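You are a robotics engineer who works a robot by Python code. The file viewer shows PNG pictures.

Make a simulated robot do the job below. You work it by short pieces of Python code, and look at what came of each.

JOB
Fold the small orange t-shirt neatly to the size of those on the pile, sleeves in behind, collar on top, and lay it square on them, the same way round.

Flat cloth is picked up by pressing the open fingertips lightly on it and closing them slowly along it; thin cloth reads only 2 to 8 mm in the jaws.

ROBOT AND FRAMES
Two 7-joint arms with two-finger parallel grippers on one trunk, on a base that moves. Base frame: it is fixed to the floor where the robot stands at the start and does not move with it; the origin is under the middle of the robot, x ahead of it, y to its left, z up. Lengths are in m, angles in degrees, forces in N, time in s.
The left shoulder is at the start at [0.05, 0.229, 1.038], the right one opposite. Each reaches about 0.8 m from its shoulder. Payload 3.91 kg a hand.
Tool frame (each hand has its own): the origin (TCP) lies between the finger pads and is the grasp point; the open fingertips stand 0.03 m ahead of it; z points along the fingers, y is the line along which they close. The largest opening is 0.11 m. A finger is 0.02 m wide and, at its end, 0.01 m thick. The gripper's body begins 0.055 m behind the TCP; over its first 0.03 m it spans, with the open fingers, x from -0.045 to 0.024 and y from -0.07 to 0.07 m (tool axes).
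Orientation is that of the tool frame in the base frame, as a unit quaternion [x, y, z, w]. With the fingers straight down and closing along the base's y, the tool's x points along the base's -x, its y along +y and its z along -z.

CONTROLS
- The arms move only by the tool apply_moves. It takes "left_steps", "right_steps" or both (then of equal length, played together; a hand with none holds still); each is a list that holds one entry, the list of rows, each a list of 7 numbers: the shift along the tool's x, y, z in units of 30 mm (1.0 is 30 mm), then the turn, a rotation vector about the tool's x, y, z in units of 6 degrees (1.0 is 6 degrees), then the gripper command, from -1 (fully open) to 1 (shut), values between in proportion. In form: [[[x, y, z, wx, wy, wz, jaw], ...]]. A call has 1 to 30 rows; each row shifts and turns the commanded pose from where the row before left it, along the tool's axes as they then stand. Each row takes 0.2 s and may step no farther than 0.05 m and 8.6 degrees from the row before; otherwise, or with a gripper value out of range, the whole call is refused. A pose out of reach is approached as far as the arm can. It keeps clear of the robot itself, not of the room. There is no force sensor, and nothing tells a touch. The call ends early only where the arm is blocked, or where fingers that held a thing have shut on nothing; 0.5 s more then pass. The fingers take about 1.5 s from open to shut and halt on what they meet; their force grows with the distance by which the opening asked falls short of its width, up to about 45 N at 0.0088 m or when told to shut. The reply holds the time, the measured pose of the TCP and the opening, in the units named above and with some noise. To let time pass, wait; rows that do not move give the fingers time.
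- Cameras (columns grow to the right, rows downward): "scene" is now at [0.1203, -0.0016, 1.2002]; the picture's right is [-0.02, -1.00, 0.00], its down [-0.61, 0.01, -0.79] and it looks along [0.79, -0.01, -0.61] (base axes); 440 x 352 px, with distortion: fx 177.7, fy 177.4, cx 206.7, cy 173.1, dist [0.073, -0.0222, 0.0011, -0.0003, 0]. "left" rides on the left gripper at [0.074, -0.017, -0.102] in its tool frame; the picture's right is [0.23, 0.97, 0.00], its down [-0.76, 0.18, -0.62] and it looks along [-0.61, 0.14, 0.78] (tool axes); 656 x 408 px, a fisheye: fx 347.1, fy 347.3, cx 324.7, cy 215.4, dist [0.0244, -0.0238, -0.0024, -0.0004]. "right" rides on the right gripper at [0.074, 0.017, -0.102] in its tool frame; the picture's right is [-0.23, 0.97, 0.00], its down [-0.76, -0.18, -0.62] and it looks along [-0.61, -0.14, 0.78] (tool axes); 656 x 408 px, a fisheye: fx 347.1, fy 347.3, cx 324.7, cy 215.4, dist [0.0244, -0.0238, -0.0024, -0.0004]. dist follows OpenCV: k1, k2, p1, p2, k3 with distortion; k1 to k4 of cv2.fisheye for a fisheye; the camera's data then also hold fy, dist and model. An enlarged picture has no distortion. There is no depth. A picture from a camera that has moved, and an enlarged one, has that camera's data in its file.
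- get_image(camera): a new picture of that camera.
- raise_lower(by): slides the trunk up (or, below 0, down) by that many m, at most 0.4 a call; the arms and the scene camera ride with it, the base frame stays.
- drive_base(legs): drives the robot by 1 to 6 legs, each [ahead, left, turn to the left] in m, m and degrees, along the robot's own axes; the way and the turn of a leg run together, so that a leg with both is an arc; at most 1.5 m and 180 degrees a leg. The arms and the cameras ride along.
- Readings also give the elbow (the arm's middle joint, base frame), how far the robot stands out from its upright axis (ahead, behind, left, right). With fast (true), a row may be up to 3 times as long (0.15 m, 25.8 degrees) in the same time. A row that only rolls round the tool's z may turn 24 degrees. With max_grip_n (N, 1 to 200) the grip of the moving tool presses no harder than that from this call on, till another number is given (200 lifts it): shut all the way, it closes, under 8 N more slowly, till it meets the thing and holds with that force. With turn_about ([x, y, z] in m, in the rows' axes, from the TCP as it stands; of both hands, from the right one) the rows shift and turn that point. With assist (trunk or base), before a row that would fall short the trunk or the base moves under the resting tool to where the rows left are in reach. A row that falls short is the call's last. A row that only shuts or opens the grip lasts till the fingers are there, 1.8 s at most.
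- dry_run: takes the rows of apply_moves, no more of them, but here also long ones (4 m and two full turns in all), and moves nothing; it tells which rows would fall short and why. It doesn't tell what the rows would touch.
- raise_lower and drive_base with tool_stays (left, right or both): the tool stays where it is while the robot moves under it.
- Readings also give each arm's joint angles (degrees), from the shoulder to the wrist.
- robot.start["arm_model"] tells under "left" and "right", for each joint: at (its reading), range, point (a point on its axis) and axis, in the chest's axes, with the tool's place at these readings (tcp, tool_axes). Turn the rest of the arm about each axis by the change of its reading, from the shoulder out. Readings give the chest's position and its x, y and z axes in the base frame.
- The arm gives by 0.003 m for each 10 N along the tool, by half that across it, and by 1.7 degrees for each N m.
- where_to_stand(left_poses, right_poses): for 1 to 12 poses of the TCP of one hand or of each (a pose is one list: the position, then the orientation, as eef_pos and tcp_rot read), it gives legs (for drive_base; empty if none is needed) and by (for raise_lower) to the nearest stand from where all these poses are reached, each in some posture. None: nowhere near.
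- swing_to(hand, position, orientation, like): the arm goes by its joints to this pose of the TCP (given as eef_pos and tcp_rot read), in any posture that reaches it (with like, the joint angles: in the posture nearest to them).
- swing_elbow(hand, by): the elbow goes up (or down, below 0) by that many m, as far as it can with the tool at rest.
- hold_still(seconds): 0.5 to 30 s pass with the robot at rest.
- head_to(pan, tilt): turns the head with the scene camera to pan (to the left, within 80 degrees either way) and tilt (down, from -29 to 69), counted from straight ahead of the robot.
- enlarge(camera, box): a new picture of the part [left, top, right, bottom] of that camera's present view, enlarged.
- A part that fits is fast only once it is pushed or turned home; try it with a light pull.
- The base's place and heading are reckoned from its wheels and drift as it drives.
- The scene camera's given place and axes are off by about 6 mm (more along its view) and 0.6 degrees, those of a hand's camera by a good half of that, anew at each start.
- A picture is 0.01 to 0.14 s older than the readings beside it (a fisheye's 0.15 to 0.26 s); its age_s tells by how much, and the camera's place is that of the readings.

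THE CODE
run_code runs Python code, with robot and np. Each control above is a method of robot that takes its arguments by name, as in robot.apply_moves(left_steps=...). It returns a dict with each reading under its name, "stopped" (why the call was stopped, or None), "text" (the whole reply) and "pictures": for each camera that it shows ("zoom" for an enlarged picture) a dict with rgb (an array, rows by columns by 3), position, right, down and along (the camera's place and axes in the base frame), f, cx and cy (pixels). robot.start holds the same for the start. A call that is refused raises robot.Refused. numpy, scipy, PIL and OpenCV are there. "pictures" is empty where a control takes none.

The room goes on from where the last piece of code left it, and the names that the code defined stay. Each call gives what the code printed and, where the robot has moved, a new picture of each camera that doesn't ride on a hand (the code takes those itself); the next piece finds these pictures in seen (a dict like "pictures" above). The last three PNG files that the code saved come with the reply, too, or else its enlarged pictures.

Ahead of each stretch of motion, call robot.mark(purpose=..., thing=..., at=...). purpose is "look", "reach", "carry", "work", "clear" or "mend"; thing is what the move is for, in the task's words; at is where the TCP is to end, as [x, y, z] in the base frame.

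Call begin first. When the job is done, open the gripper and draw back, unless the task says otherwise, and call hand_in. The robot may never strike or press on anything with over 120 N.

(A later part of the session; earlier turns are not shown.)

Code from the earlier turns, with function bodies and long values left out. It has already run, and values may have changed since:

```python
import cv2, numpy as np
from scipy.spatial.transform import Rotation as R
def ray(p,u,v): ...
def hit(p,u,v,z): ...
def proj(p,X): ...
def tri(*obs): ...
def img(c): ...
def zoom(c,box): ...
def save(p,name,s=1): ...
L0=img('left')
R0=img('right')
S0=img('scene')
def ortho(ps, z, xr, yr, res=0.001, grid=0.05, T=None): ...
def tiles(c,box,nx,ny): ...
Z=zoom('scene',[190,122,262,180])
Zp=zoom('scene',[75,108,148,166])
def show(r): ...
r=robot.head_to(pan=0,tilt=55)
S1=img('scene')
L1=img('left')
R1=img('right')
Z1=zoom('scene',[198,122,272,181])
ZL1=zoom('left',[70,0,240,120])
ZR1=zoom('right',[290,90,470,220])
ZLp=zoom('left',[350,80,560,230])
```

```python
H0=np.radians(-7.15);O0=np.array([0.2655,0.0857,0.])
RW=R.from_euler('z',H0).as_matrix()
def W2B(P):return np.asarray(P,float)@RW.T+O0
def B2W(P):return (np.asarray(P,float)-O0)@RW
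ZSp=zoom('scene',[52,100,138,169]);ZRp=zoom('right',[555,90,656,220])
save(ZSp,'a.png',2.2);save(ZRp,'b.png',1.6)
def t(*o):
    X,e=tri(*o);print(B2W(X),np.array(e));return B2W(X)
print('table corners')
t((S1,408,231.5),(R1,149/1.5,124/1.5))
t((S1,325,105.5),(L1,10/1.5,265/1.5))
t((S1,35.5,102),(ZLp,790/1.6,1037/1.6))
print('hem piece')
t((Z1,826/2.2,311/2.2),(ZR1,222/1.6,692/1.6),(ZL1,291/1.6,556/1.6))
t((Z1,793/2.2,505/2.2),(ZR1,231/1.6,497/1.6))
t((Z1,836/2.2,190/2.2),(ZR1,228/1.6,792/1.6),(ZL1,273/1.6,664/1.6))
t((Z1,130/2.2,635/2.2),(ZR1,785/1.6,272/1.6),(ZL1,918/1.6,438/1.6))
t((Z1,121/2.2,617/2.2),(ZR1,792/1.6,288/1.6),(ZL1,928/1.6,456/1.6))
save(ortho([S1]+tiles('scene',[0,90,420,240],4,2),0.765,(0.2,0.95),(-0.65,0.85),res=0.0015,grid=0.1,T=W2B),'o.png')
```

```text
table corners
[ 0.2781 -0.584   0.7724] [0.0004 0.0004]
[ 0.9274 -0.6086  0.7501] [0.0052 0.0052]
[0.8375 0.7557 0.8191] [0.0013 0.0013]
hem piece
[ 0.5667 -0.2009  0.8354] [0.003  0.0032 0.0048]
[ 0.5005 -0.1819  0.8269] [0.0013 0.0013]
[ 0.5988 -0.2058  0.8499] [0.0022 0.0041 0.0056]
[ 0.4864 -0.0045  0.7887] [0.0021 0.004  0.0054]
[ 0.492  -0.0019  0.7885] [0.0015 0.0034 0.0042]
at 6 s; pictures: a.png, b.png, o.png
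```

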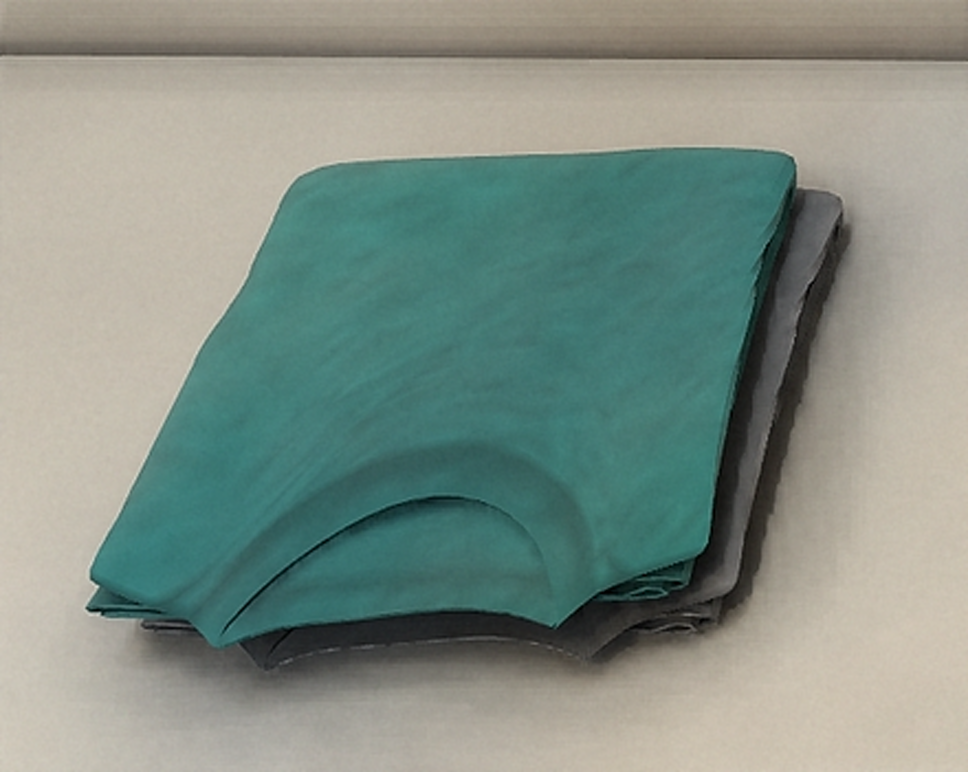

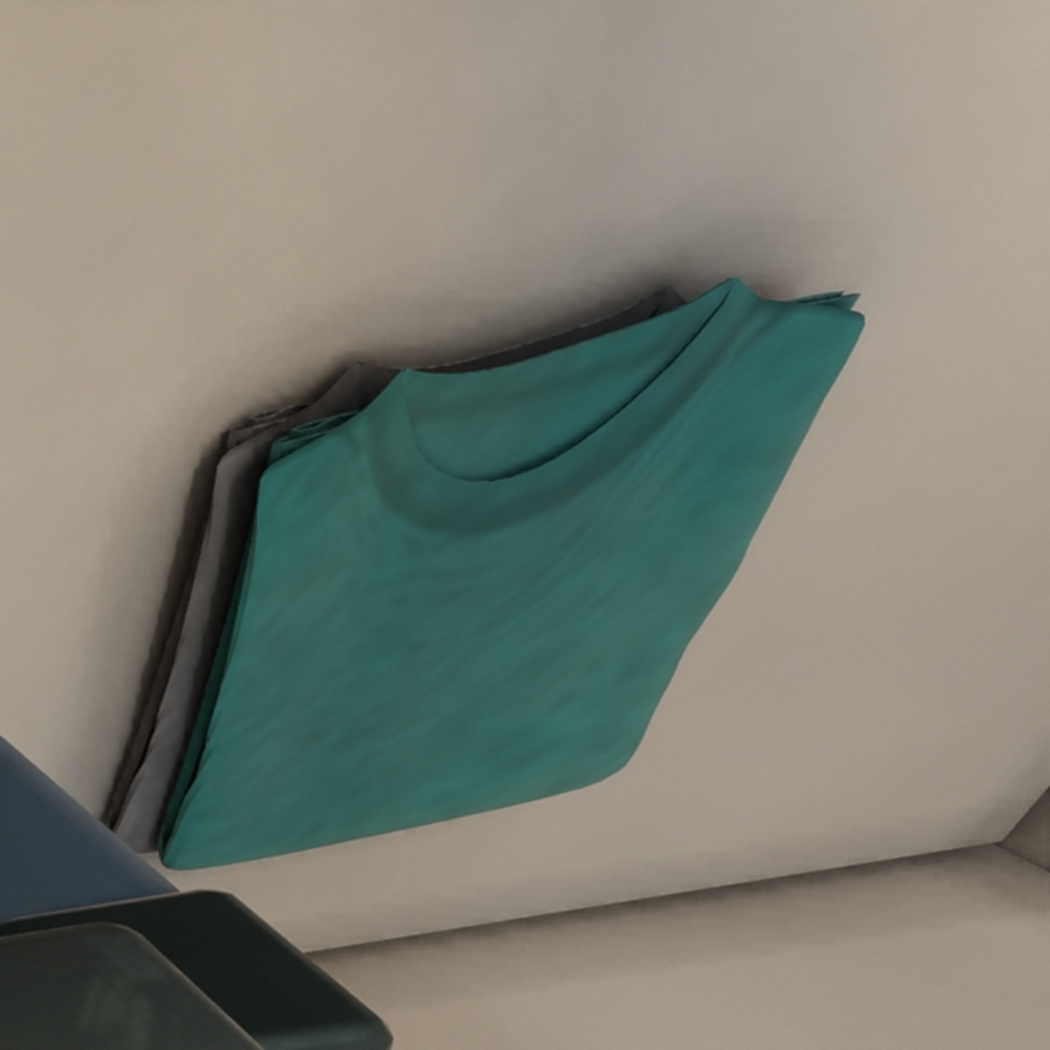

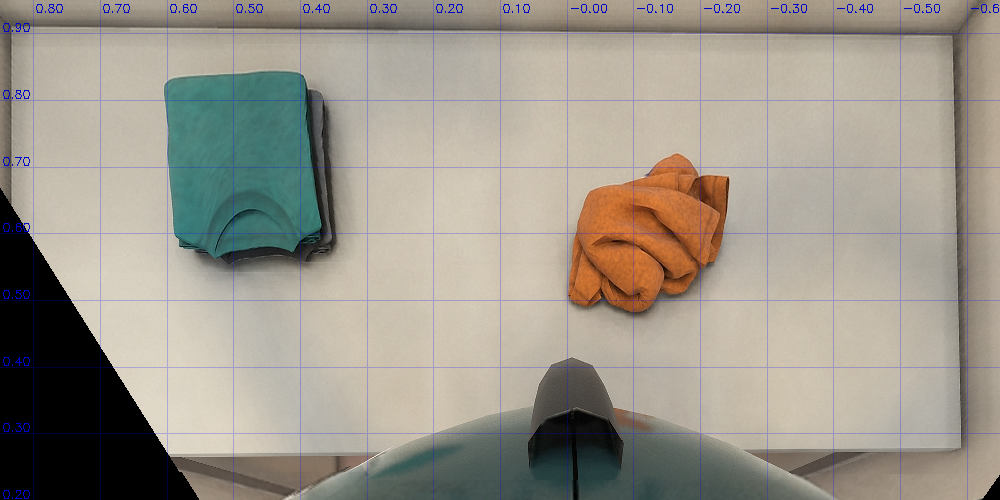

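```python
from scipy.optimize import least_squares
from scipy.interpolate import PchipInterpolator
from scipy.spatial.transform import Slerp
AM=robot.start['arm_model']
def fk(h,q):
    m=AM[h];Rm=np.eye(3);t=np.zeros(3);pts=[]
    for i in range(7):
        ax=np.array(m['axis'][i]);ax=ax/np.linalg.norm(ax);p=np.array(m['point'][i])
        pts.append(Rm@p+t)
        Ri=R.from_rotvec(ax*np.radians(q[i]-m['at'][i])).as_matrix()
        t=Rm@(p-Ri@p)+t;Rm=Rm@Ri
    return Rm@np.array(m['tcp'])+t,Rm@np.array(m['tool_axes']).T,pts
ST={'r':r}
def cur(h):
    r=ST['r'];return B2W(r[h+'_eef_pos']),RW.T@R.from_quat(r[h+'_tcp_rot']).as_matrix()
def chest():
    r=ST['r'];C=np.array(r['chest axes'])
    hd=np.radians(r['robot x, y, heading'][2])
    return B2W(r['chest position']),RW.T@R.from_euler('z',hd).as_matrix()
def ik(h,p,Rt,q0=None,ch=None,n=1):
    c,Rc=chest()
    if ch is not None:c=np.array(ch,float)
    pl=Rc.T@(np.array(p)-c);Rl=Rc.T@Rt
    rg=np.array(AM[h]['range']);lo,hi=rg[:,0]+2,rg[:,1]-2
    if q0 is None:q0=ST['r'][h+'_joint angles']
    best=None
    for k in range(n):
        qs=np.clip(q0,lo+.1,hi-.1) if k==0 else np.random.uniform(lo,hi)
        def f(q):
            P,Q,_=fk(h,q);return np.r_[(P-pl)*100,R.from_matrix(Rl.T@Q).as_rotvec()*20,(q-qs)*0.001]
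        s=least_squares(f,qs,bounds=(lo,hi),max_nfev=60)
        e=np.linalg.norm(s.fun[:3])/100,np.degrees(np.linalg.norm(s.fun[3:6])/20)
        if best is None or e[0]+e[1]/200<best[1][0]+best[1][1]/200-1e-4:best=(s.x,e)
    return best
R0m=np.diag([-1.,1,-1])
def rot(yaw=0,tilt=0,tdir=0):
    # yaw about vertical, then lean so the fingers point toward heading tdir by tilt
    ax=np.array([np.sin(np.radians(tdir)),-np.cos(np.radians(tdir)),0])
    return R.from_rotvec(ax*np.radians(tilt)).as_matrix()@R.from_euler('z',yaw,degrees=True).as_matrix()@R0m
CMD={h:cur(h) for h in('left','right')};JW={'left':0.11,'right':0.11}
def jaw(w):return float(np.clip(1-2*w/0.11,-1,1))
def plan(h,keys,smooth=True):
    # keys: (nrows,pos,Rot,width); None keeps
    p,Q=CMD[h];w=JW[h];ts=[0];Ps=[np.array(p)];Qs=[Q];ws=[w]
    for n,pp,QQ,ww in keys:
        ts.append(ts[-1]+n);Ps.append(Ps[-1] if pp is None else np.array(pp,float));Qs.append(Qs[-1] if QQ is None else QQ);ws.append(ws[-1] if ww is None else ww)
    T=np.arange(1,ts[-1]+1)
    if smooth and len(ts)>2:P=PchipInterpolator(ts,np.array(Ps))(T)
    else:P=np.stack([np.interp(T,ts,np.array(Ps)[:,i]) for i in range(3)],1)
    Qi=Slerp(ts,R.from_matrix(np.array(Qs)))(T).as_matrix();wi=np.interp(T,ts,ws)
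    return list(zip(P,Qi,wi))
def rows(h,tr,start=None):
    p,Q=CMD[h] if start is None else start;o=[]
    for P,Qn,w in tr:
        d=Q.T@(P-p)/0.03;rv=np.degrees(R.from_matrix(Q.T@Qn).as_rotvec())/6
        o.append([float(x) for x in np.r_[d,rv,jaw(w)]]);p,Q=P,Qn
    return o
def stat():
    r=ST['r']
    for h in('left','right'):
        p,Q=cur(h);e=np.degrees(np.linalg.norm(R.from_matrix(CMD[h][1].T@Q).as_rotvec()))
        print(h,p,'err',(p-CMD[h][0]).round(4),round(e,1),'w',r[h+'_grip_width'],'q',r[h+'_joint angles'])
    print('t',r['time'],'chest',chest()[0],'stopped',r['stopped'],'out',r['stands out'])
def sync(hs=('left','right')):
    for h in hs:CMD[h]=cur(h)
def go(left=None,right=None,dry=False,smooth=True,raw=False,**kw):
    trs={h:(k if raw else plan(h,k,smooth)) for h,k in(('left',left),('right',right)) if k is not None}
    n=max(len(v) for v in trs.values())
    for h in trs:trs[h]=trs[h]+[trs[h][-1]]*(n-len(trs[h]))
    rs={h:rows(h,trs[h]) for h in trs}
    for h in rs:
        a=np.array(rs[h]);ms=np.linalg.norm(a[:,:3],axis=1).max()*.03;mr=np.linalg.norm(a[:,3:6],axis=1).max()*6
        if dry:print(h,n,'rows; max step',round(ms,3),round(mr,1))
    if dry:
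        d=robot.dry_run(**{h+'_steps':[rs[h][:30]] for h in rs});print(d['text']);return d
    for i in range(0,n,30):
        r=robot.apply_moves(**{h+'_steps':[rs[h][i:i+30]] for h in rs},**kw);ST['r']=r
        for h in trs:
            P,Q,w=trs[h][min(i+30,n)-1];CMD[h]=(P,Q);JW[h]=w
        if r['stopped']:print(r['text']);break
    stat();return r
stat()
for yaw in(0,45,90,-45,-90,-135,180):
    print(yaw,ik('right',[0.55,-0.19,0.85],rot(yaw)))
```

```text
left [0.4856 0.1585 1.2297] err [0. 0. 0.] 0.0 w 0.1099 q [133.9, 26.5, -114.9, 76.2, -52.0, 97.5, -136.0]
right [ 0.3158 -0.1524  1.2509] err [0. 0. 0.] 0.0 w 0.1099 q [150.1, 40.2, -109.1, 109.9, -40.8, 96.7, -115.5]
t 5.9 chest [-0.0009 -0.0007  1.1777] stopped None out [0.54, 0.3, 0.42, 0.48]
0 (array([  95.7224,   23.4286, -129.1445,   70.5396,  -70.2945,   57.8024,
       -140.5343]), (np.float64(2.4012188802977163e-06), np.float64(0.00025877022180539357)))
45 (array([  90.1361,   28.955 , -116.7034,   78.5202,  -89.9868,   62.8986,
       -170.    ]), (np.float64(0.01173927414801305), np.float64(6.807914753496404)))
90 (array([ 105.2947,   22.2132, -145.    ,   97.1973, -112.5418,   36.7669,
       -170.    ]), (np.float64(0.0358274964119205), np.float64(24.67221301658781)))
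-45 (array([  96.7729,   22.5964, -131.3997,   70.5198,  -68.169 ,   56.579 ,
        -96.1004]), (np.float64(2.923254630242682e-06), np.float64(0.00013325056521201582)))
-90 (array([  97.9186,   21.6124, -133.9304,   70.502 ,  -65.6978,   55.2074,
        -51.8226]), (np.float64(1.7276471240583378e-05), np.float64(0.0016821920212006694)))
-135 (array([  96.1399,   23.0978, -130.0464,   70.496 ,  -69.4336,   57.3196,
         -5.785 ]), (np.float64(3.073501576332761e-05), np.float64(0.003146758514316205)))
180 (array([  70.7757,   10.0827, -145.    ,    4.    , -162.    ,  -87.8907,
       -170.    ]), (np.float64(0.047570897500776595), np.float64(60.176125001553366)))
at 6 s; pictures: none, as the robot has not moved
```

```python
def t(*o):
    X,e=tri(*o);print(B2W(X),np.array(e));return B2W(X)
pile={'cr':[(ZSp,556/2.2,627/2.2),(ZLp,417/1.6,323/1.6),(ZRp,405/1.6,368/1.6)],
'cl':[(ZSp,219/2.2,646/2.2),(ZLp,674/1.6,361/1.6),(ZRp,731/1.6,279/1.6)],
'ln':[(ZSp,91/2.2,577/2.2),(ZLp,755/1.6,448/1.6),(ZRp,864/1.6,317/1.6)],
'lu':[(ZSp,86/2.2,608/2.2),(ZLp,762/1.6,432/1.6),(ZRp,859/1.6,294/1.6)],
'gr':[(ZSp,590/2.2,660/2.2),(ZLp,399/1.6,316/1.6),(ZRp,358/1.6,361/1.6)],
'fr':[(ZSp,792/2.2,155/2.2),(ZLp,168/1.6,801/1.6),(ZRp,168/1.6,866/1.6)]}
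for k,v in pile.items():print(k);t(*v)
Zc1=zoom('scene',[370,200,440,256]);Zc2=zoom('right',[50,40,160,130]);Zc3=zoom('scene',[270,40,360,112])
save(Zc1,'a.png',2);save(Zc2,'b.png',1);save(Zc3,'c.png',2)
```

```text
cr
[0.5246 0.3685 0.8214] [0.0002 0.0032 0.0032]
cl
[0.5146 0.4697 0.8232] [0.0008 0.0029 0.0025]
ln
[0.5357 0.5143 0.8319] [0.0006 0.0025 0.0024]
lu
[0.5319 0.5209 0.8212] [0.0008 0.0025 0.0023]
gr
[0.5286 0.3694 0.8001] [0.0009 0.0029 0.0034]
fr
[0.7565 0.3538 0.8259] [0.0018 0.0019 0.0027]
at 6 s; pictures: a.png, b.png, c.png
```

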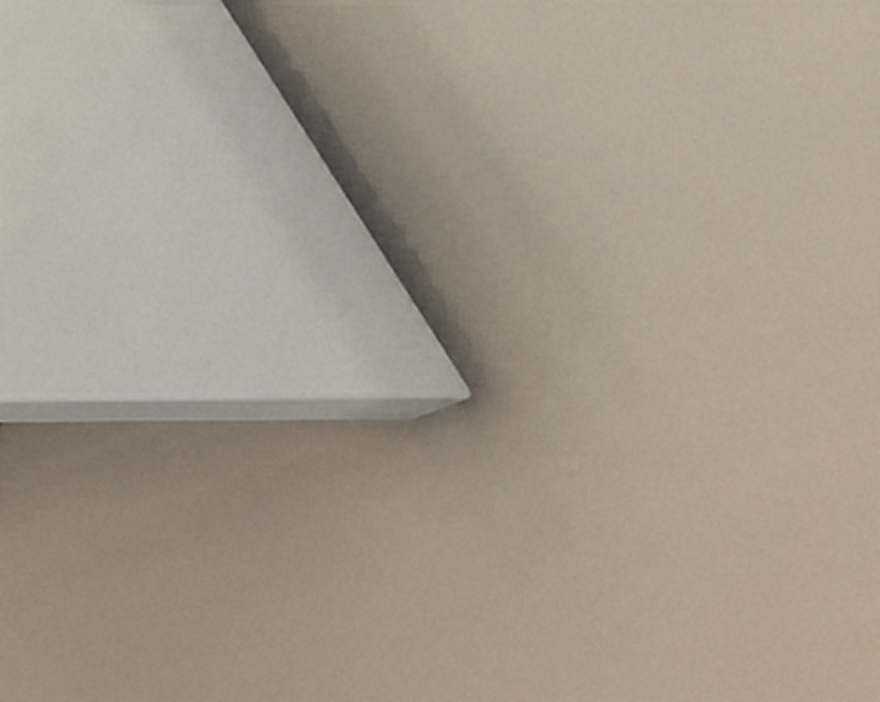

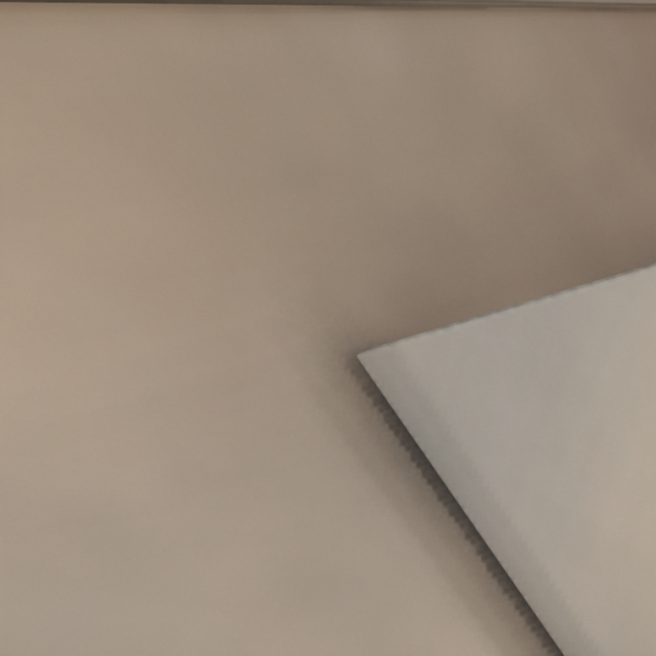

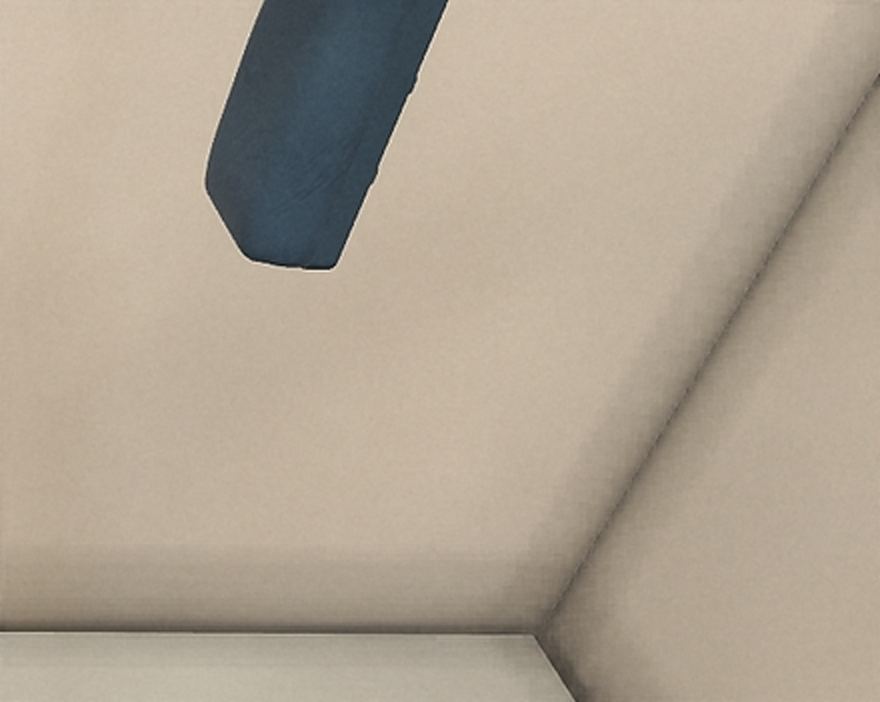

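```python
def tagged(p,c):p['cam']=c;return p
for p in(S0,S1,Z1,ZSp,Zc1,Zc3,Z,Zp):p['cam']='scene'
for p in(L0,L1,ZL1,ZLp):p['cam']='left'
for p in(R0,R1,ZR1,ZRp,Zc2):p['cam']='right'
def tip(h,x,y,z=0.03):
    p,Q=cur(h);return W2B(p+Q@np.array([x,y,z]))
for h,p in(('left',L1),('right',R1)):
    print(h,[(x,y,(proj(p,tip(h,x,y))*1.5).round(1)) for x in(.01,-.01) for y in(-.055,.055)])
print(proj(Zc3,tip('right',.01,.055))*2,proj(Zc3,tip('right',-.01,.065))*2,proj(Zc3,tip('right',.01,.065))*2)
Za=zoom('left',[130,90,250,210]);Zb=zoom('left',[400,140,520,260]);Zc=zoom('right',[140,130,260,250]);Zd=zoom('right',[420,80,540,200])
ims=[]
for h,p,y in(('left',Za,-.055),('left',Zb,.055),('right',Zc,-.055),('right',Zd,.055)):
    p['cam']=h;im=p['rgb'].copy()
    for x in(.01,-.01):
        u=proj(p,tip(h,x,y));cv2.circle(im,tuple(int(a) for a in u),3,(255,0,0),-1);print(h,x,y,u)
    ims.append(im)
save(np.vstack([np.hstack(ims[:2]),np.hstack(ims[2:])]),'a.png')
```

```text
left [(0.01, -0.055, array([309., 177.])), (0.01, 0.055, array([673.9, 253.5])), (-0.01, -0.055, array([305.7, 237.6])), (-0.01, 0.055, array([648.9, 304.4]))]
right [(0.01, -0.055, array([305. , 253.7])), (0.01, 0.055, array([672.6, 177.3])), (-0.01, -0.055, array([329.9, 305. ])), (-0.01, 0.055, array([675.4, 238. ]))]
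[290.1999 260.8759] [151.377  176.3522] [197.976  260.6319]
left 0.01 -0.055 [437.2577 208.3986]
left -0.01 -0.055 [435.9727 398.1153]
left 0.01 0.055 [244.6804 188.376 ]
left -0.01 0.055 [157.629  350.0269]
right 0.01 -0.055 [372.2322 238.1796]
right -0.01 -0.055 [460.2003 403.7538]
right 0.01 0.055 [137.9478 273.2455]
right -0.01 0.055 [137.2723 450.0113]
at 6 s; pictures: a.png
```

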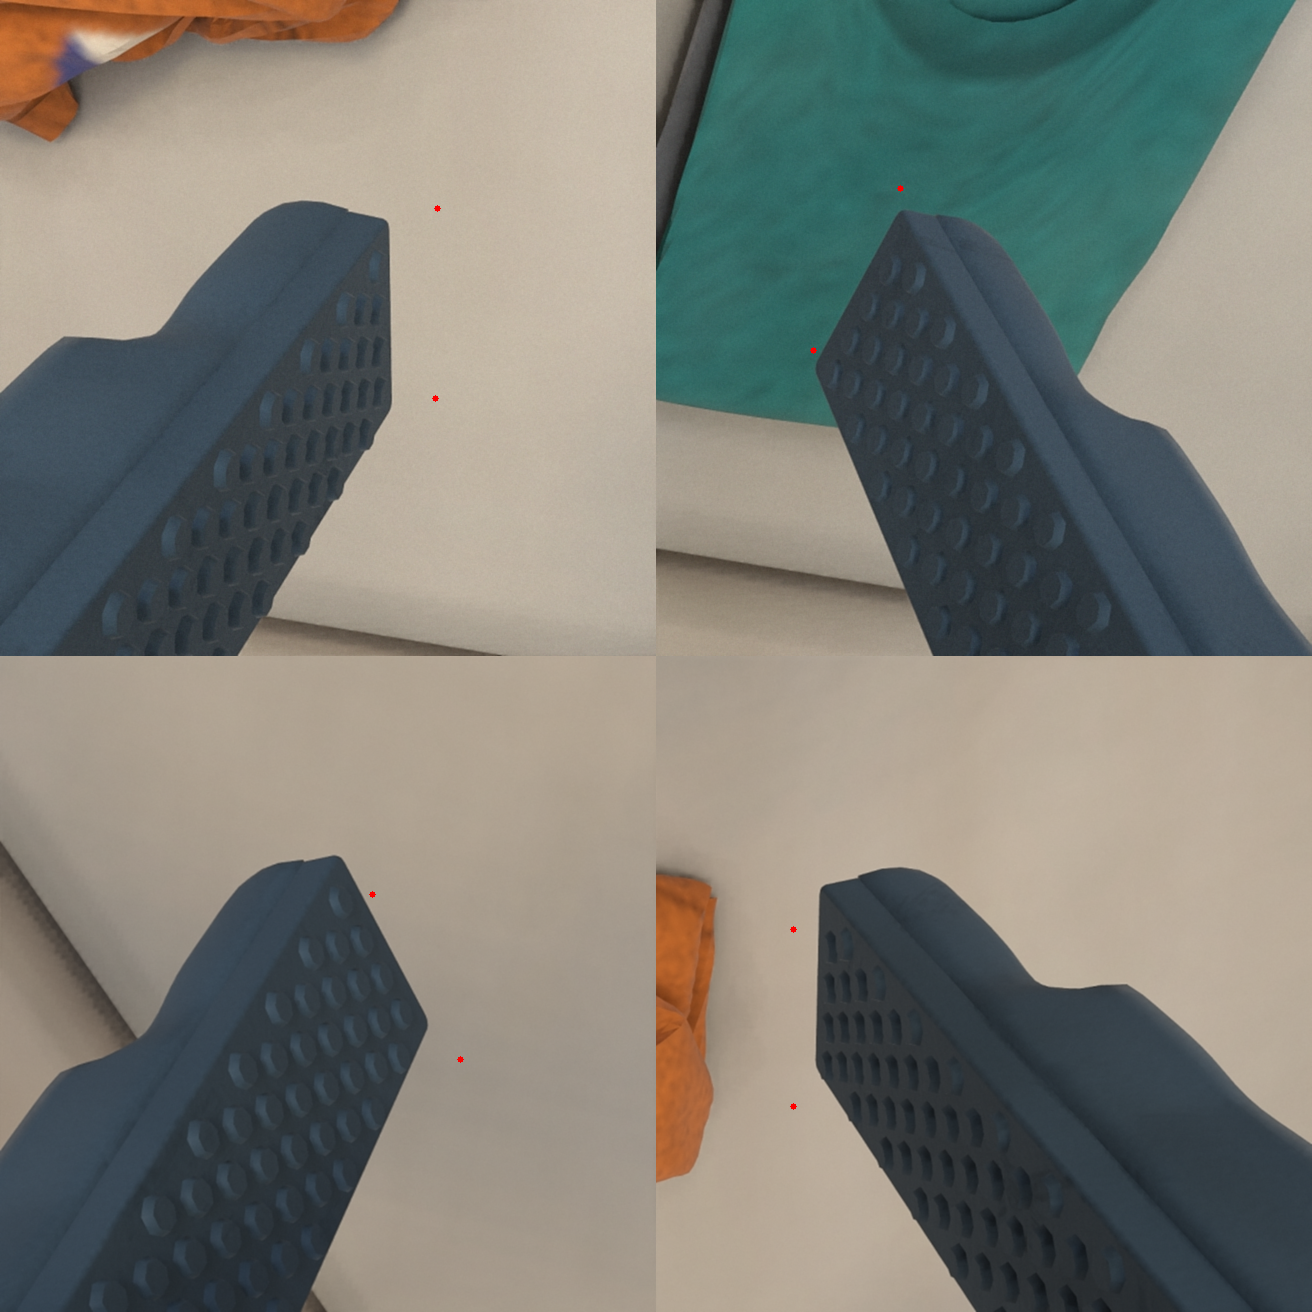

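```python
CAL={c:np.zeros(6) for c in('scene','left','right')}
def fix(p,cal=None):
    x=(cal or CAL)[p['cam']]
    M=np.stack([p['right'],p['down'],p['along']],1);q=dict(p)
    q['position']=np.array(p['position'])+M@x[:3];M2=M@R.from_rotvec(x[3:]).as_matrix()
    q['right'],q['down'],q['along']=M2.T;return q
P1={h:cur(h) for h in('left','right')}
FT=[('left',Za,.01,-1,389,220,P1['left'],.11),('left',Za,-.01,-1,391,408,P1['left'],.11),('left',Zb,.01,1,903-656,209,P1['left'],.11),('left',Zb,-.01,1,815-656,369,P1['left'],.11),
('right',Zc,.01,-1,340,854-656,P1['right'],.11),('right',Zc,-.01,-1,429,1024-656,P1['right'],.11),('right',Zd,.01,1,820-656,886-656,P1['right'],.11),('right',Zd,-.01,1,816-656,1066-656,P1['right'],.11),
('right',Zc3,.01,1,336/2,269/2,P1['right'],.11)]
PTS=dict(pile);del PTS['fr']
PTS['h1']=[(Z1,826/2.2,311/2.2),(ZR1,222/1.6,692/1.6)]
PTS['h3']=[(Z1,130/2.2,635/2.2),(ZR1,785/1.6,272/1.6),(ZL1,918/1.6,438/1.6)]
PTS['h4']=[(Z1,121/2.2,617/2.2),(ZR1,792/1.6,288/1.6),(ZL1,928/1.6,456/1.6)]
PTS['h5']=[(Z1,291/2.2,628/2.2),(ZR1,641/1.6,304/1.6),(ZL1,783/1.6,396/1.6)]
Zc4=zoom('scene',[5,75,75,131]);Zc4['cam']='scene';save(Zc4,'a.png',2)
Zc5=zoom('left',[0,130,90,220]);Zc5['cam']='left';save(Zc5,'b.png')
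Zc6=zoom('left',[570,5,656,95]);Zc6['cam']='left';save(Zc6,'c.png')
```

```text
at 6 s; pictures: a.png, b.png, c.png
```

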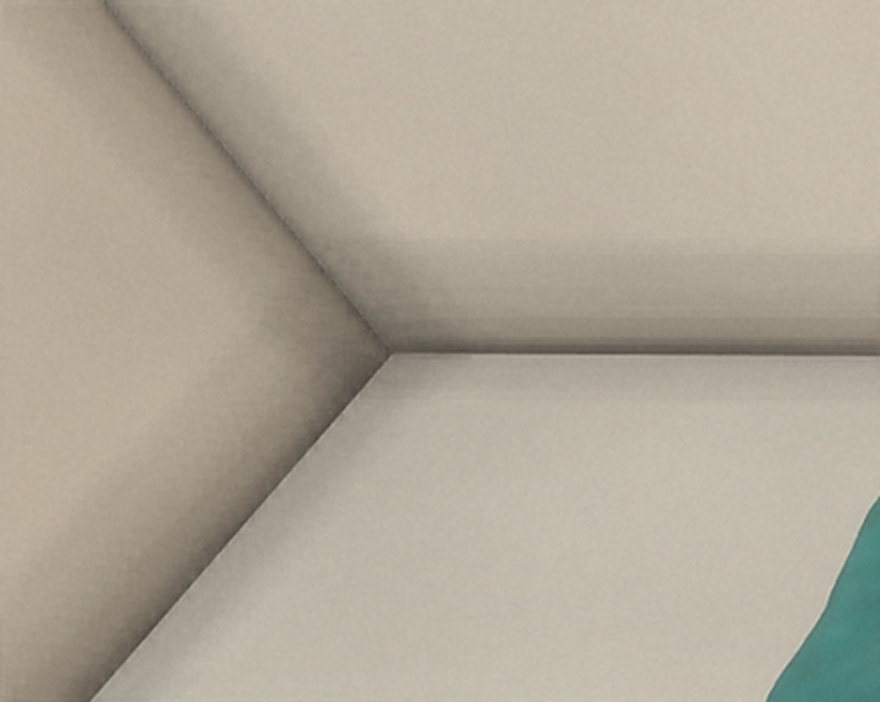

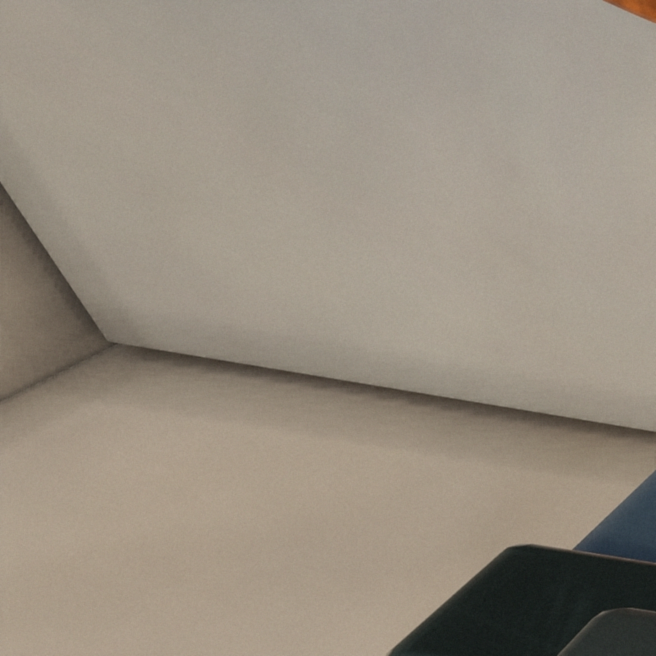

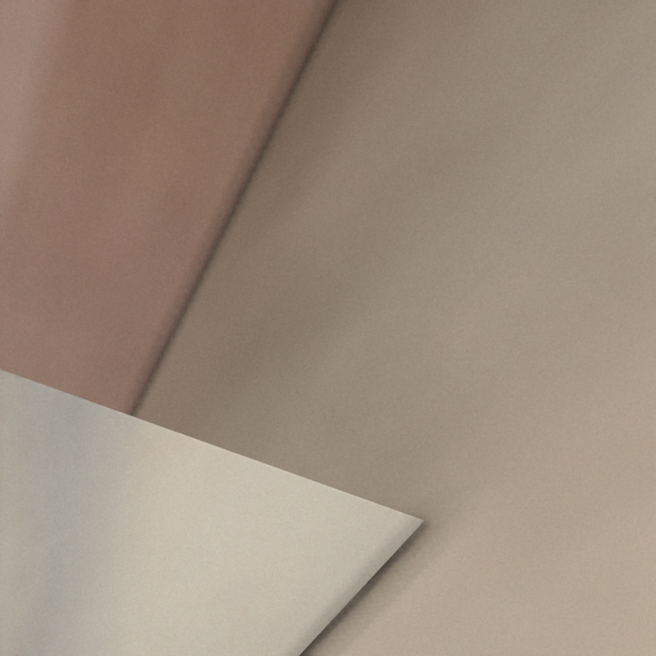

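```python
TC={'nr':[(Zc1,471/2,396/2),(Zc2,357,354)],'fr':[(Zc3,534/2,635/2),(Zc5,108,342)],'fl':[(Zc4,392/2,353/2),(ZLp,790/1.6,1037/1.6),(ZRp,1000/1.6,843/1.6)],'nl':[(Zc6,425,520)]}
def ang(p,u,v,X):
    o,d=ray(p,u,v);e=X-o;n=np.linalg.norm(e);e=e/n
    return np.cross(d,e),n
def BA(extra=None,verbose=True):
    names=list(PTS);X0=np.array([tri(*PTS[k])[0] for k in names])
    x0=np.r_[np.zeros(18),0.0015,0.0,0.765,0.275,-0.585,0.62,1.41,0.,X0.ravel()]
    def f(x):
        cal={c:x[6*i:6*i+6] for i,c in enumerate(('scene','left','right'))};o=[]
        for c,s in(('scene',1),('left',.6),('right',.6)):
            o+=list(cal[c][:3]/(np.array([.0035,.0035,.006])*s))+list(cal[c][3:]/np.radians(.45*s))
        dy,dz,zt,a0,b0,D,Wd,th=x[18:26];o+=[(dy-.001)/.0015,dz/.001]
        for h,p,xx,sy,u,v,(P,Q),w in FT:
            X=W2B(P+Q@np.array([xx,sy*(w/2+dy),.03+dz]));e,n=ang(fix(p,cal),u,v,X)
            o+=list(e*n/(0.0004 if p['cam']==h else 0.003))
        ea=np.array([np.cos(th),np.sin(th),0]);eb=np.array([-np.sin(th),np.cos(th),0]);c0=np.array([a0,b0,zt])
        for k,X in(('nr',c0),('fr',c0+D*ea),('fl',c0+D*ea+Wd*eb),('nl',c0+Wd*eb)):
            for p,u,v in TC[k]:
                e,n=ang(fix(p,cal),u,v,W2B(X));o+=list(e/0.002)
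        for i,k in enumerate(names):
            for p,u,v in PTS[k]:
                e,n=ang(fix(p,cal),u,v,x[26+3*i:29+3*i]);o+=list(e*n/0.0012)
        if extra:o+=extra(x,cal)
        return np.array(o)
    s=least_squares(f,x0,x_scale=0.01);x=s.x
    for i,c in enumerate(('scene','left','right')):CAL[c]=x[6*i:6*i+6];print(c,x[6*i:6*i+3]*1000,np.degrees(x[6*i+3:6*i+6]))
    sd=np.sqrt(np.diag(np.linalg.inv(s.jac.T@s.jac)))
    print('dy,dz,zt,a0,b0,D,W,th',x[18:26],'sd',sd[18:26],'cost',s.cost,len(s.fun))
    for i,k in enumerate(names):print(k,B2W(x[26+3*i:29+3*i]))
    return s
s=BA()
```

```text
scene [-3.7602 -0.6787  1.2144] [ 0.3554  0.3507 -0.7531]
left [ 2.2423 -1.8131  0.9349] [-0.0711 -0.1076  0.122 ]
right [0.8789 2.7986 2.3586] [-0.275  -0.0961 -0.3225]
dy,dz,zt,a0,b0,D,W,th [ 0.0019 -0.0001  0.7855  0.2826 -0.5792  0.612   1.3623  0.0195] sd [0.0006 0.0009 0.005  0.0021 0.0052 0.0052 0.0109 0.0022] cost 11.70880720512378 149
cr [0.5274 0.3699 0.8174]
cl [0.5178 0.4729 0.8169]
ln [0.5393 0.5187 0.8246]
lu [0.5356 0.5254 0.8138]
gr [0.5315 0.3707 0.7961]
h1 [ 0.5697 -0.1996  0.839 ]
h3 [ 0.4885 -0.0047  0.791 ]
h4 [ 0.494  -0.002   0.7909]
h5 [ 0.4865 -0.0491  0.7973]
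at 6 s; pictures: none, as the robot has not moved
```

```python
ZT=0.785
_img,_zoom=img,zoom
def img(c):
    p=_img(c);p['cam']=c;return p
def zoom(c,box):
    p=_zoom(c,box);p['cam']=c;return p
def t(*o):
    X,e=tri(*[(fix(p),u,v) for p,u,v in o]);print(B2W(X),np.array(e));return B2W(X)
def hw(p,u,v,z=None):return B2W(hit(fix(p),u,v,ZT if z is None else z))
def pw(p,X):return proj(fix(p),W2B(X))
def look(c,X,rad):
    # enlarged view about the point X (table frame), radius rad in m
    p=img(c);u=pw(p,X);d=np.linalg.norm(W2B(X)-p['position']);h=max(p['f']*np.arctan(rad/d),20)
    Wd,Hd=(440,352) if c=='scene' else (656,408)
    k=0.8 if c=='scene' else 1
    return zoom(c,[max(0,u[0]-h),max(0,u[1]-h*k),min(Wd,u[0]+h),min(Hd,u[1]+h*k)])
def mark(purpose,at,thing='orange t-shirt'):robot.mark(purpose=purpose,thing=thing,at=[float(x) for x in W2B(at)])
k=[(14,[0.535,-0.29,0.94],rot(15,35,95),0.06)]
go(right=k,dry=True)
mark('reach',[0.55,-0.2,0.85])
r=go(right=k)
R2=img('right');save(R2,'a.png',1.5)
ZR2=look('right',[0.55,-0.19,0.83],0.09);save(ZR2,'b.png',1.5)
```

```text
right 14 rows; max step 0.029 2.7
right hand would fall short: row 14 (row 14: joint 7 at its end (1 is at the shoulder); short by 0.029 m and 3.0 degrees; another posture of the arm reaches the last pose; with assist the robot looks for a place from which the rows are in reach)
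left [0.4855 0.1586 1.2298] err [-0.      0.0001  0.0001] 0.0 w 0.1099 q [133.9, 26.5, -114.8, 76.1, -52.0, 97.6, -136.0]
right [ 0.5192 -0.2806  0.9614] err [-0.0158  0.0094  0.0214] 2.8 w 0.06 q [53.2, 45.1, -37.8, 76.0, -89.1, 97.4, -172.7]
t 10.0 chest [-0.0006 -0.0006  1.1776] stopped None out [0.57, 0.3, 0.42, 0.51]
at 10 s; pictures: scene, a.png, b.png
```

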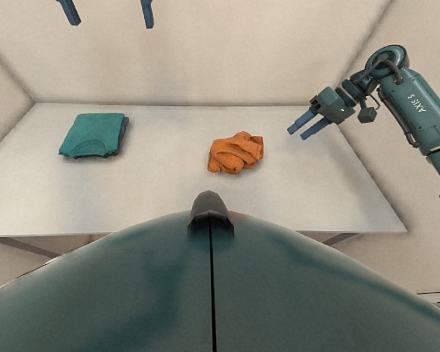

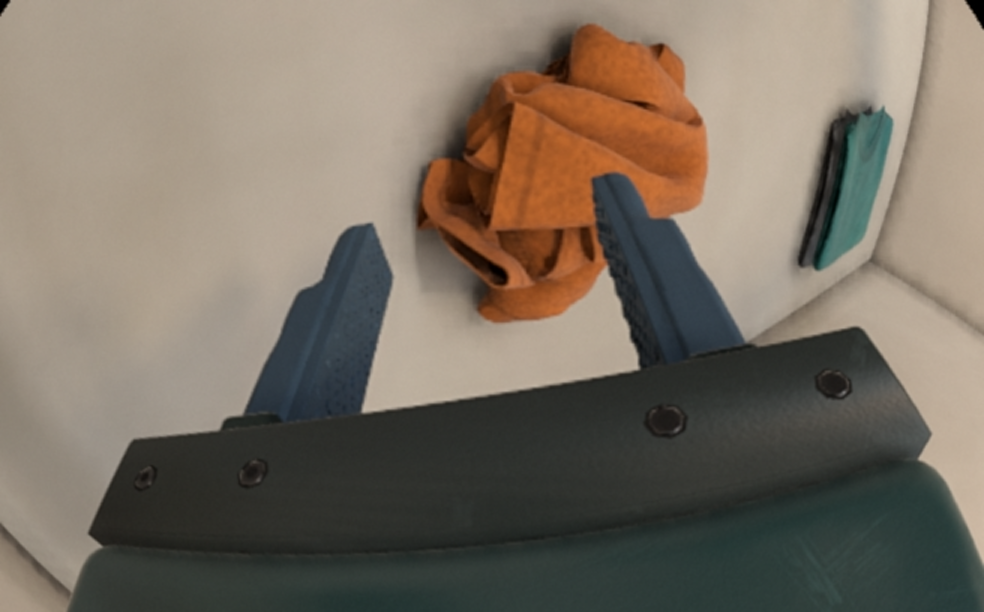

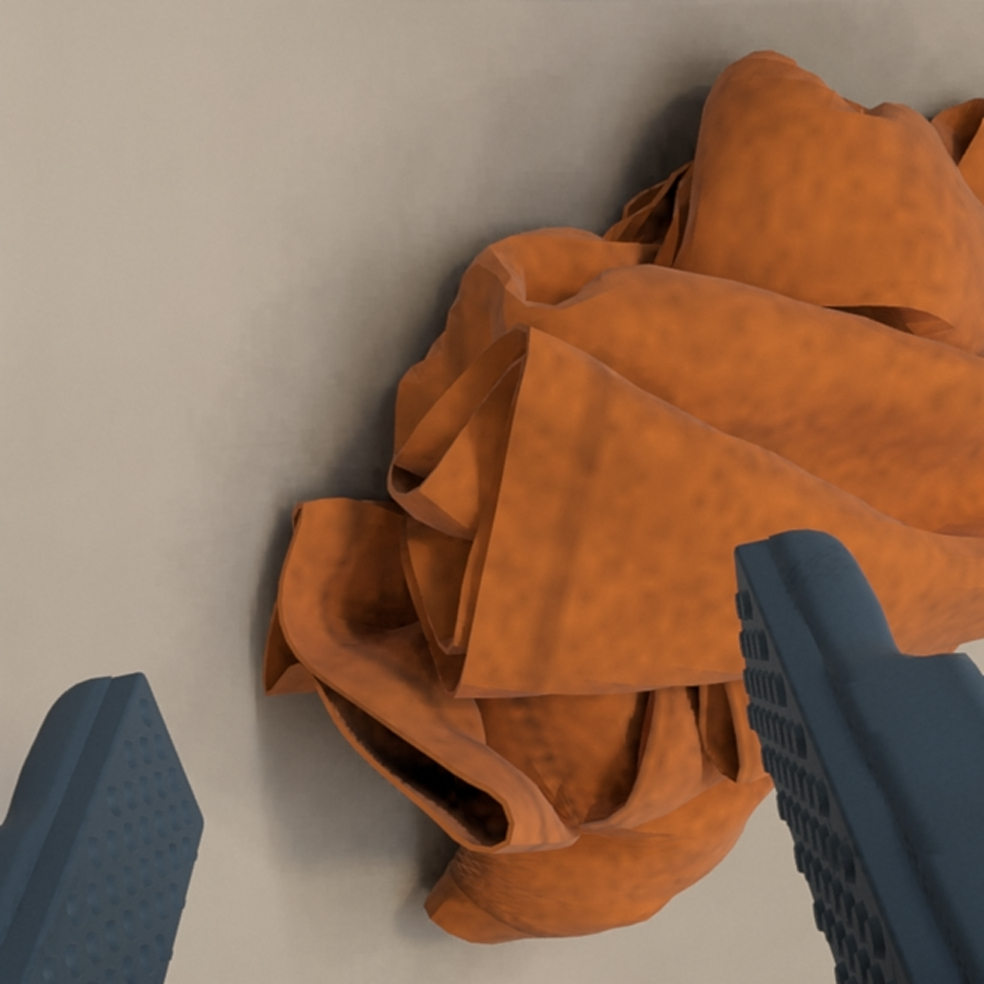

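```python
sync(['right'])
A=t((Z1,826/2.2,311/2.2),(ZR1,222/1.6,692/1.6),(ZR2,455/1.5,695/1.5))
B=t((Z1,793/2.2,505/2.2),(ZR1,231/1.6,497/1.6),(ZR2,530/1.5,328/1.5))
C=t((Z1,833/2.2,441/2.2),(ZR1,195/1.6,577/1.6),(ZR2,392/1.5,492/1.5))
D=t((Z1,836/2.2,190/2.2),(ZR1,228/1.6,792/1.6),(ZR2,508/1.5,845/1.5))
E=t((ZR1,170/1.6,560/1.6),(ZR2,301/1.5,503/1.5),(Z1,838/2.2,485/2.2))
Zs=look('scene',[0.55,-0.19,0.83],0.07);save(Zs,'a.png',2)
Zl=look('left',[0.5,-0.03,0.8],0.08);save(Zl,'b.png',1.5)
```

```text
[ 0.574  -0.2008  0.8351] [0.0011 0.0016 0.002 ]
[ 0.5075 -0.1825  0.8297] [0.0011 0.001  0.0021]
[ 0.5399 -0.2025  0.8158] [0.001  0.0012 0.0005]
[ 0.5975 -0.2028  0.8587] [0.0004 0.0012 0.0013]
[ 0.546  -0.2116  0.791 ] [0.0015 0.0017 0.0004]
at 10 s; pictures: a.png, b.png
```

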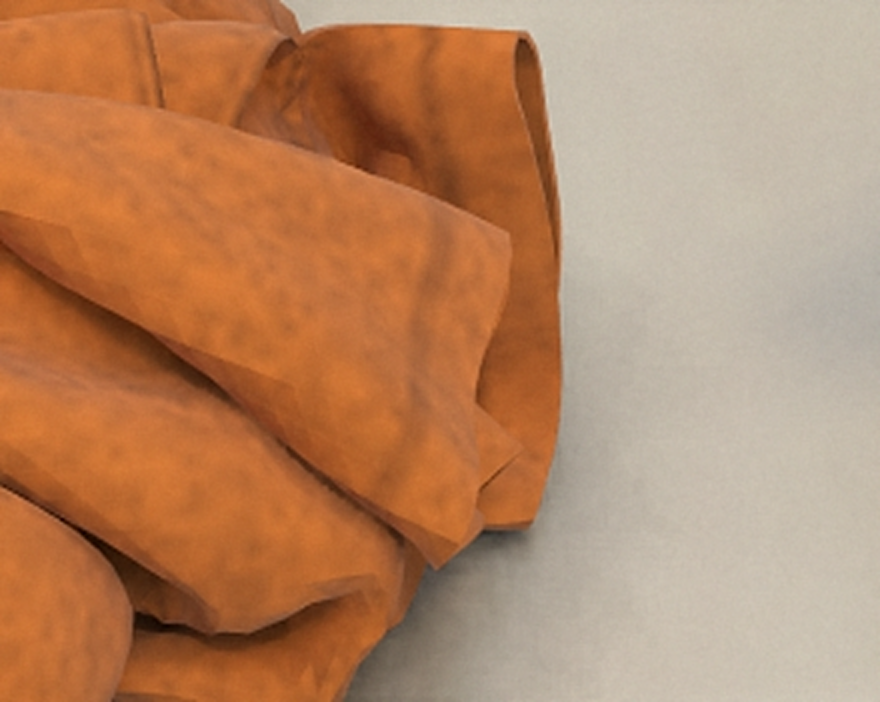

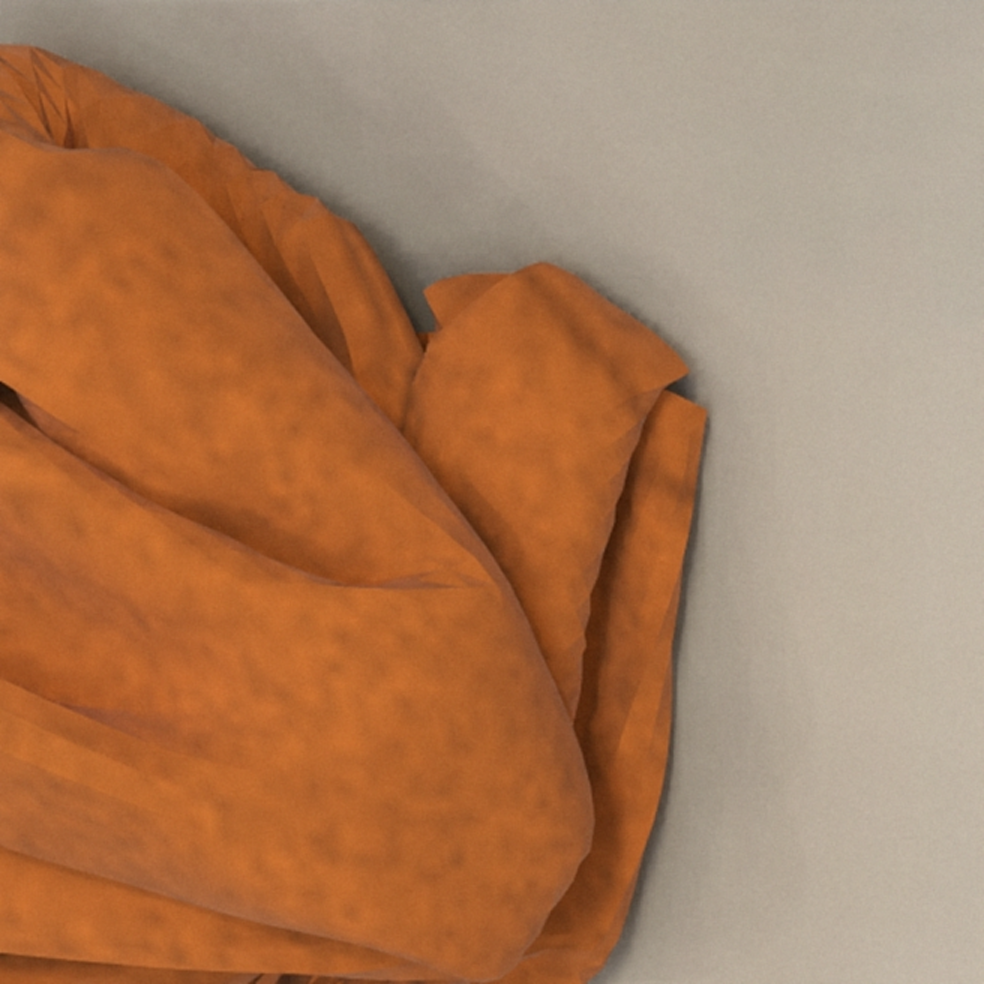

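```python
def tcp_for(tipc,Q):return np.array(tipc)-0.03*Q[:,2]
Qg=rot(-15,48,75)
G=tcp_for([0.558,-0.170,0.829],Qg)
k=[(6,G-0.055*Qg[:,2],Qg,0.05),(5,G,Qg,0.05)]
d=go(right=k,dry=True)
print(G,ik('right',G,Qg));print(fk('right',ik('right',G,Qg)[0])[2][3])
print(d.keys())
```

```text
right 11 rows; max step 0.018 5.3
every row is in reach
[ 0.5522 -0.1915  0.8491] (array([  37.5916,   34.1349,  -34.2638,   71.8353,  -91.469 ,   69.3667,
       -156.9385]), (np.float64(5.307104339132234e-07), np.float64(0.00036538521998368033)))
[ 0.2234 -0.3936 -0.1983]
dict_keys(['stopped', 'text', 'every row is in reach', 'pictures'])
at 10 s; pictures: scene
```

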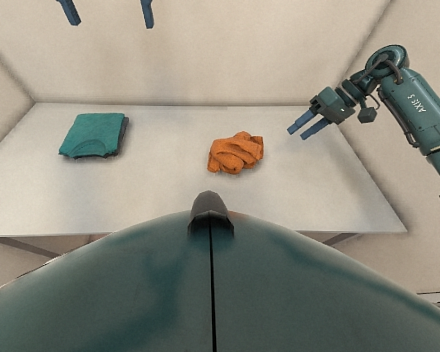

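```python
_go=go
def go(left=None,right=None,dry=False,check=True,**kw):
    if check and not dry:
        import io,contextlib
        with contextlib.redirect_stdout(io.StringIO()):
            d=_go(left=left,right=right,dry=True,**{a:b for a,b in kw.items() if a in('smooth','raw')})
        if 'every row is in reach' not in d['text']:
            print('NOT RUN:',d['text']);raise RuntimeError('short')
    return _go(left=left,right=right,dry=dry,**kw)
mark('reach',G)
r=go(right=k)
R3=img('right');save(R3,'a.png',1.5)
Zs=look('scene',[0.55,-0.19,0.83],0.09);save(Zs,'b.png',2)
```

```text
left [0.4855 0.1583 1.2298] err [-0.0001 -0.0002  0.0001] 0.2 w 0.1099 q [133.9, 26.5, -114.9, 76.1, -52.0, 97.6, -136.0]
right [ 0.5525 -0.1916  0.8497] err [ 0.0003 -0.0001  0.0006] 0.2 w 0.0484 q [38.2, 34.9, -35.8, 71.8, -90.2, 68.5, -156.7]
t 12.8 chest [-0.0007 -0.0008  1.1776] stopped None out [0.59, 0.3, 0.42, 0.47]
at 13 s; pictures: scene, a.png, b.png
```

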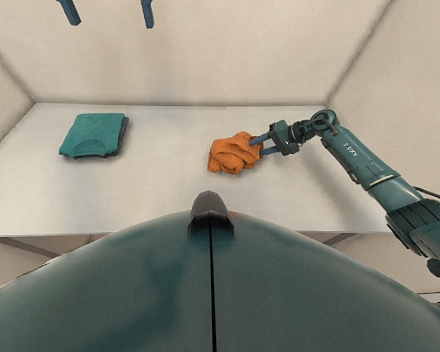

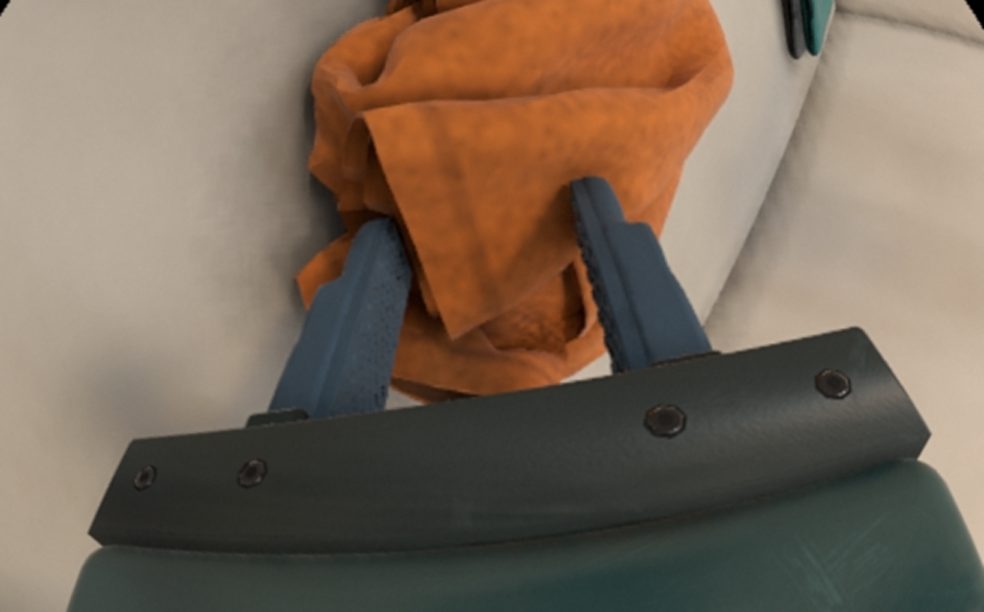

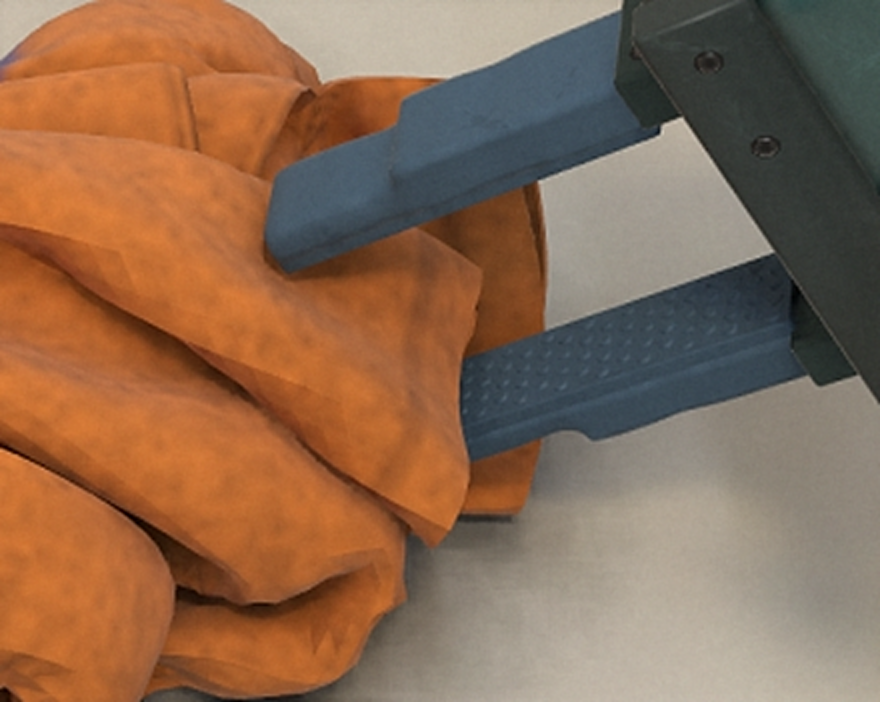

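```python
mark('work',[0.52,-0.12,1.33])
r=go(right=[(5,G+0.004*Qg[:,2],Qg,0.0),(2,None,None,0.0)])
Qh=rot(-20,55,60)
k=[(6,[0.55,-0.17,0.98],Qg,0),(13,[0.52,-0.12,1.33],Qh,0)]
r=go(right=k)
```

```text
left [0.4855 0.1584 1.2298] err [-0.0001 -0.0001  0.0001] 0.0 w 0.1099 q [133.9, 26.5, -114.9, 76.1, -52.0, 97.6, -136.0]
right [ 0.5537 -0.1887  0.8471] err [0.0007 0.     0.0007] 0.4 w 0.0043 q [38.3, 34.3, -36.0, 71.2, -90.3, 68.2, -156.9]
t 15.2 chest [-0.0007 -0.0007  1.1776] stopped None out [0.59, 0.3, 0.42, 0.47]
left [0.4855 0.1583 1.2298] err [-0.0001 -0.0002  0.0001] 0.0 w 0.1099 q [133.9, 26.5, -114.9, 76.2, -52.0, 97.5, -136.0]
right [ 0.5202 -0.1208  1.331 ] err [ 0.0002 -0.0008  0.001 ] 0.5 w 0.0043 q [89.1, 29.8, -32.5, 86.4, -91.2, 91.9, -104.1]
t 19.5 chest [-0.0007 -0.0008  1.1778] stopped None out [0.54, 0.3, 0.42, 0.45]
at 20 s; pictures: scene
```

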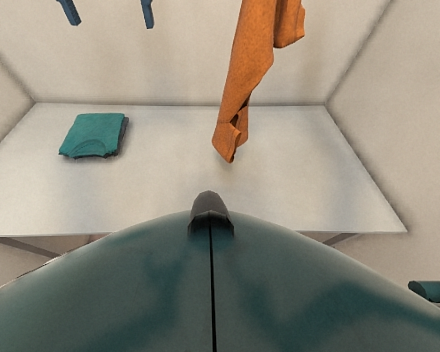

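```python
mark('look',CMD['right'][0])
r=robot.head_to(pan=-8,tilt=30);ST['r']=r
S4=img('scene');
Za=zoom('scene',[140,50,310,186]);Zb=zoom('scene',[140,150,310,286]);save(Za,'a.png',2);save(Zb,'b.png',2)
R4=img('right');save(R4,'c.png',1.5)
```

```text
at 23 s; pictures: scene, a.png, b.png, c.png
```

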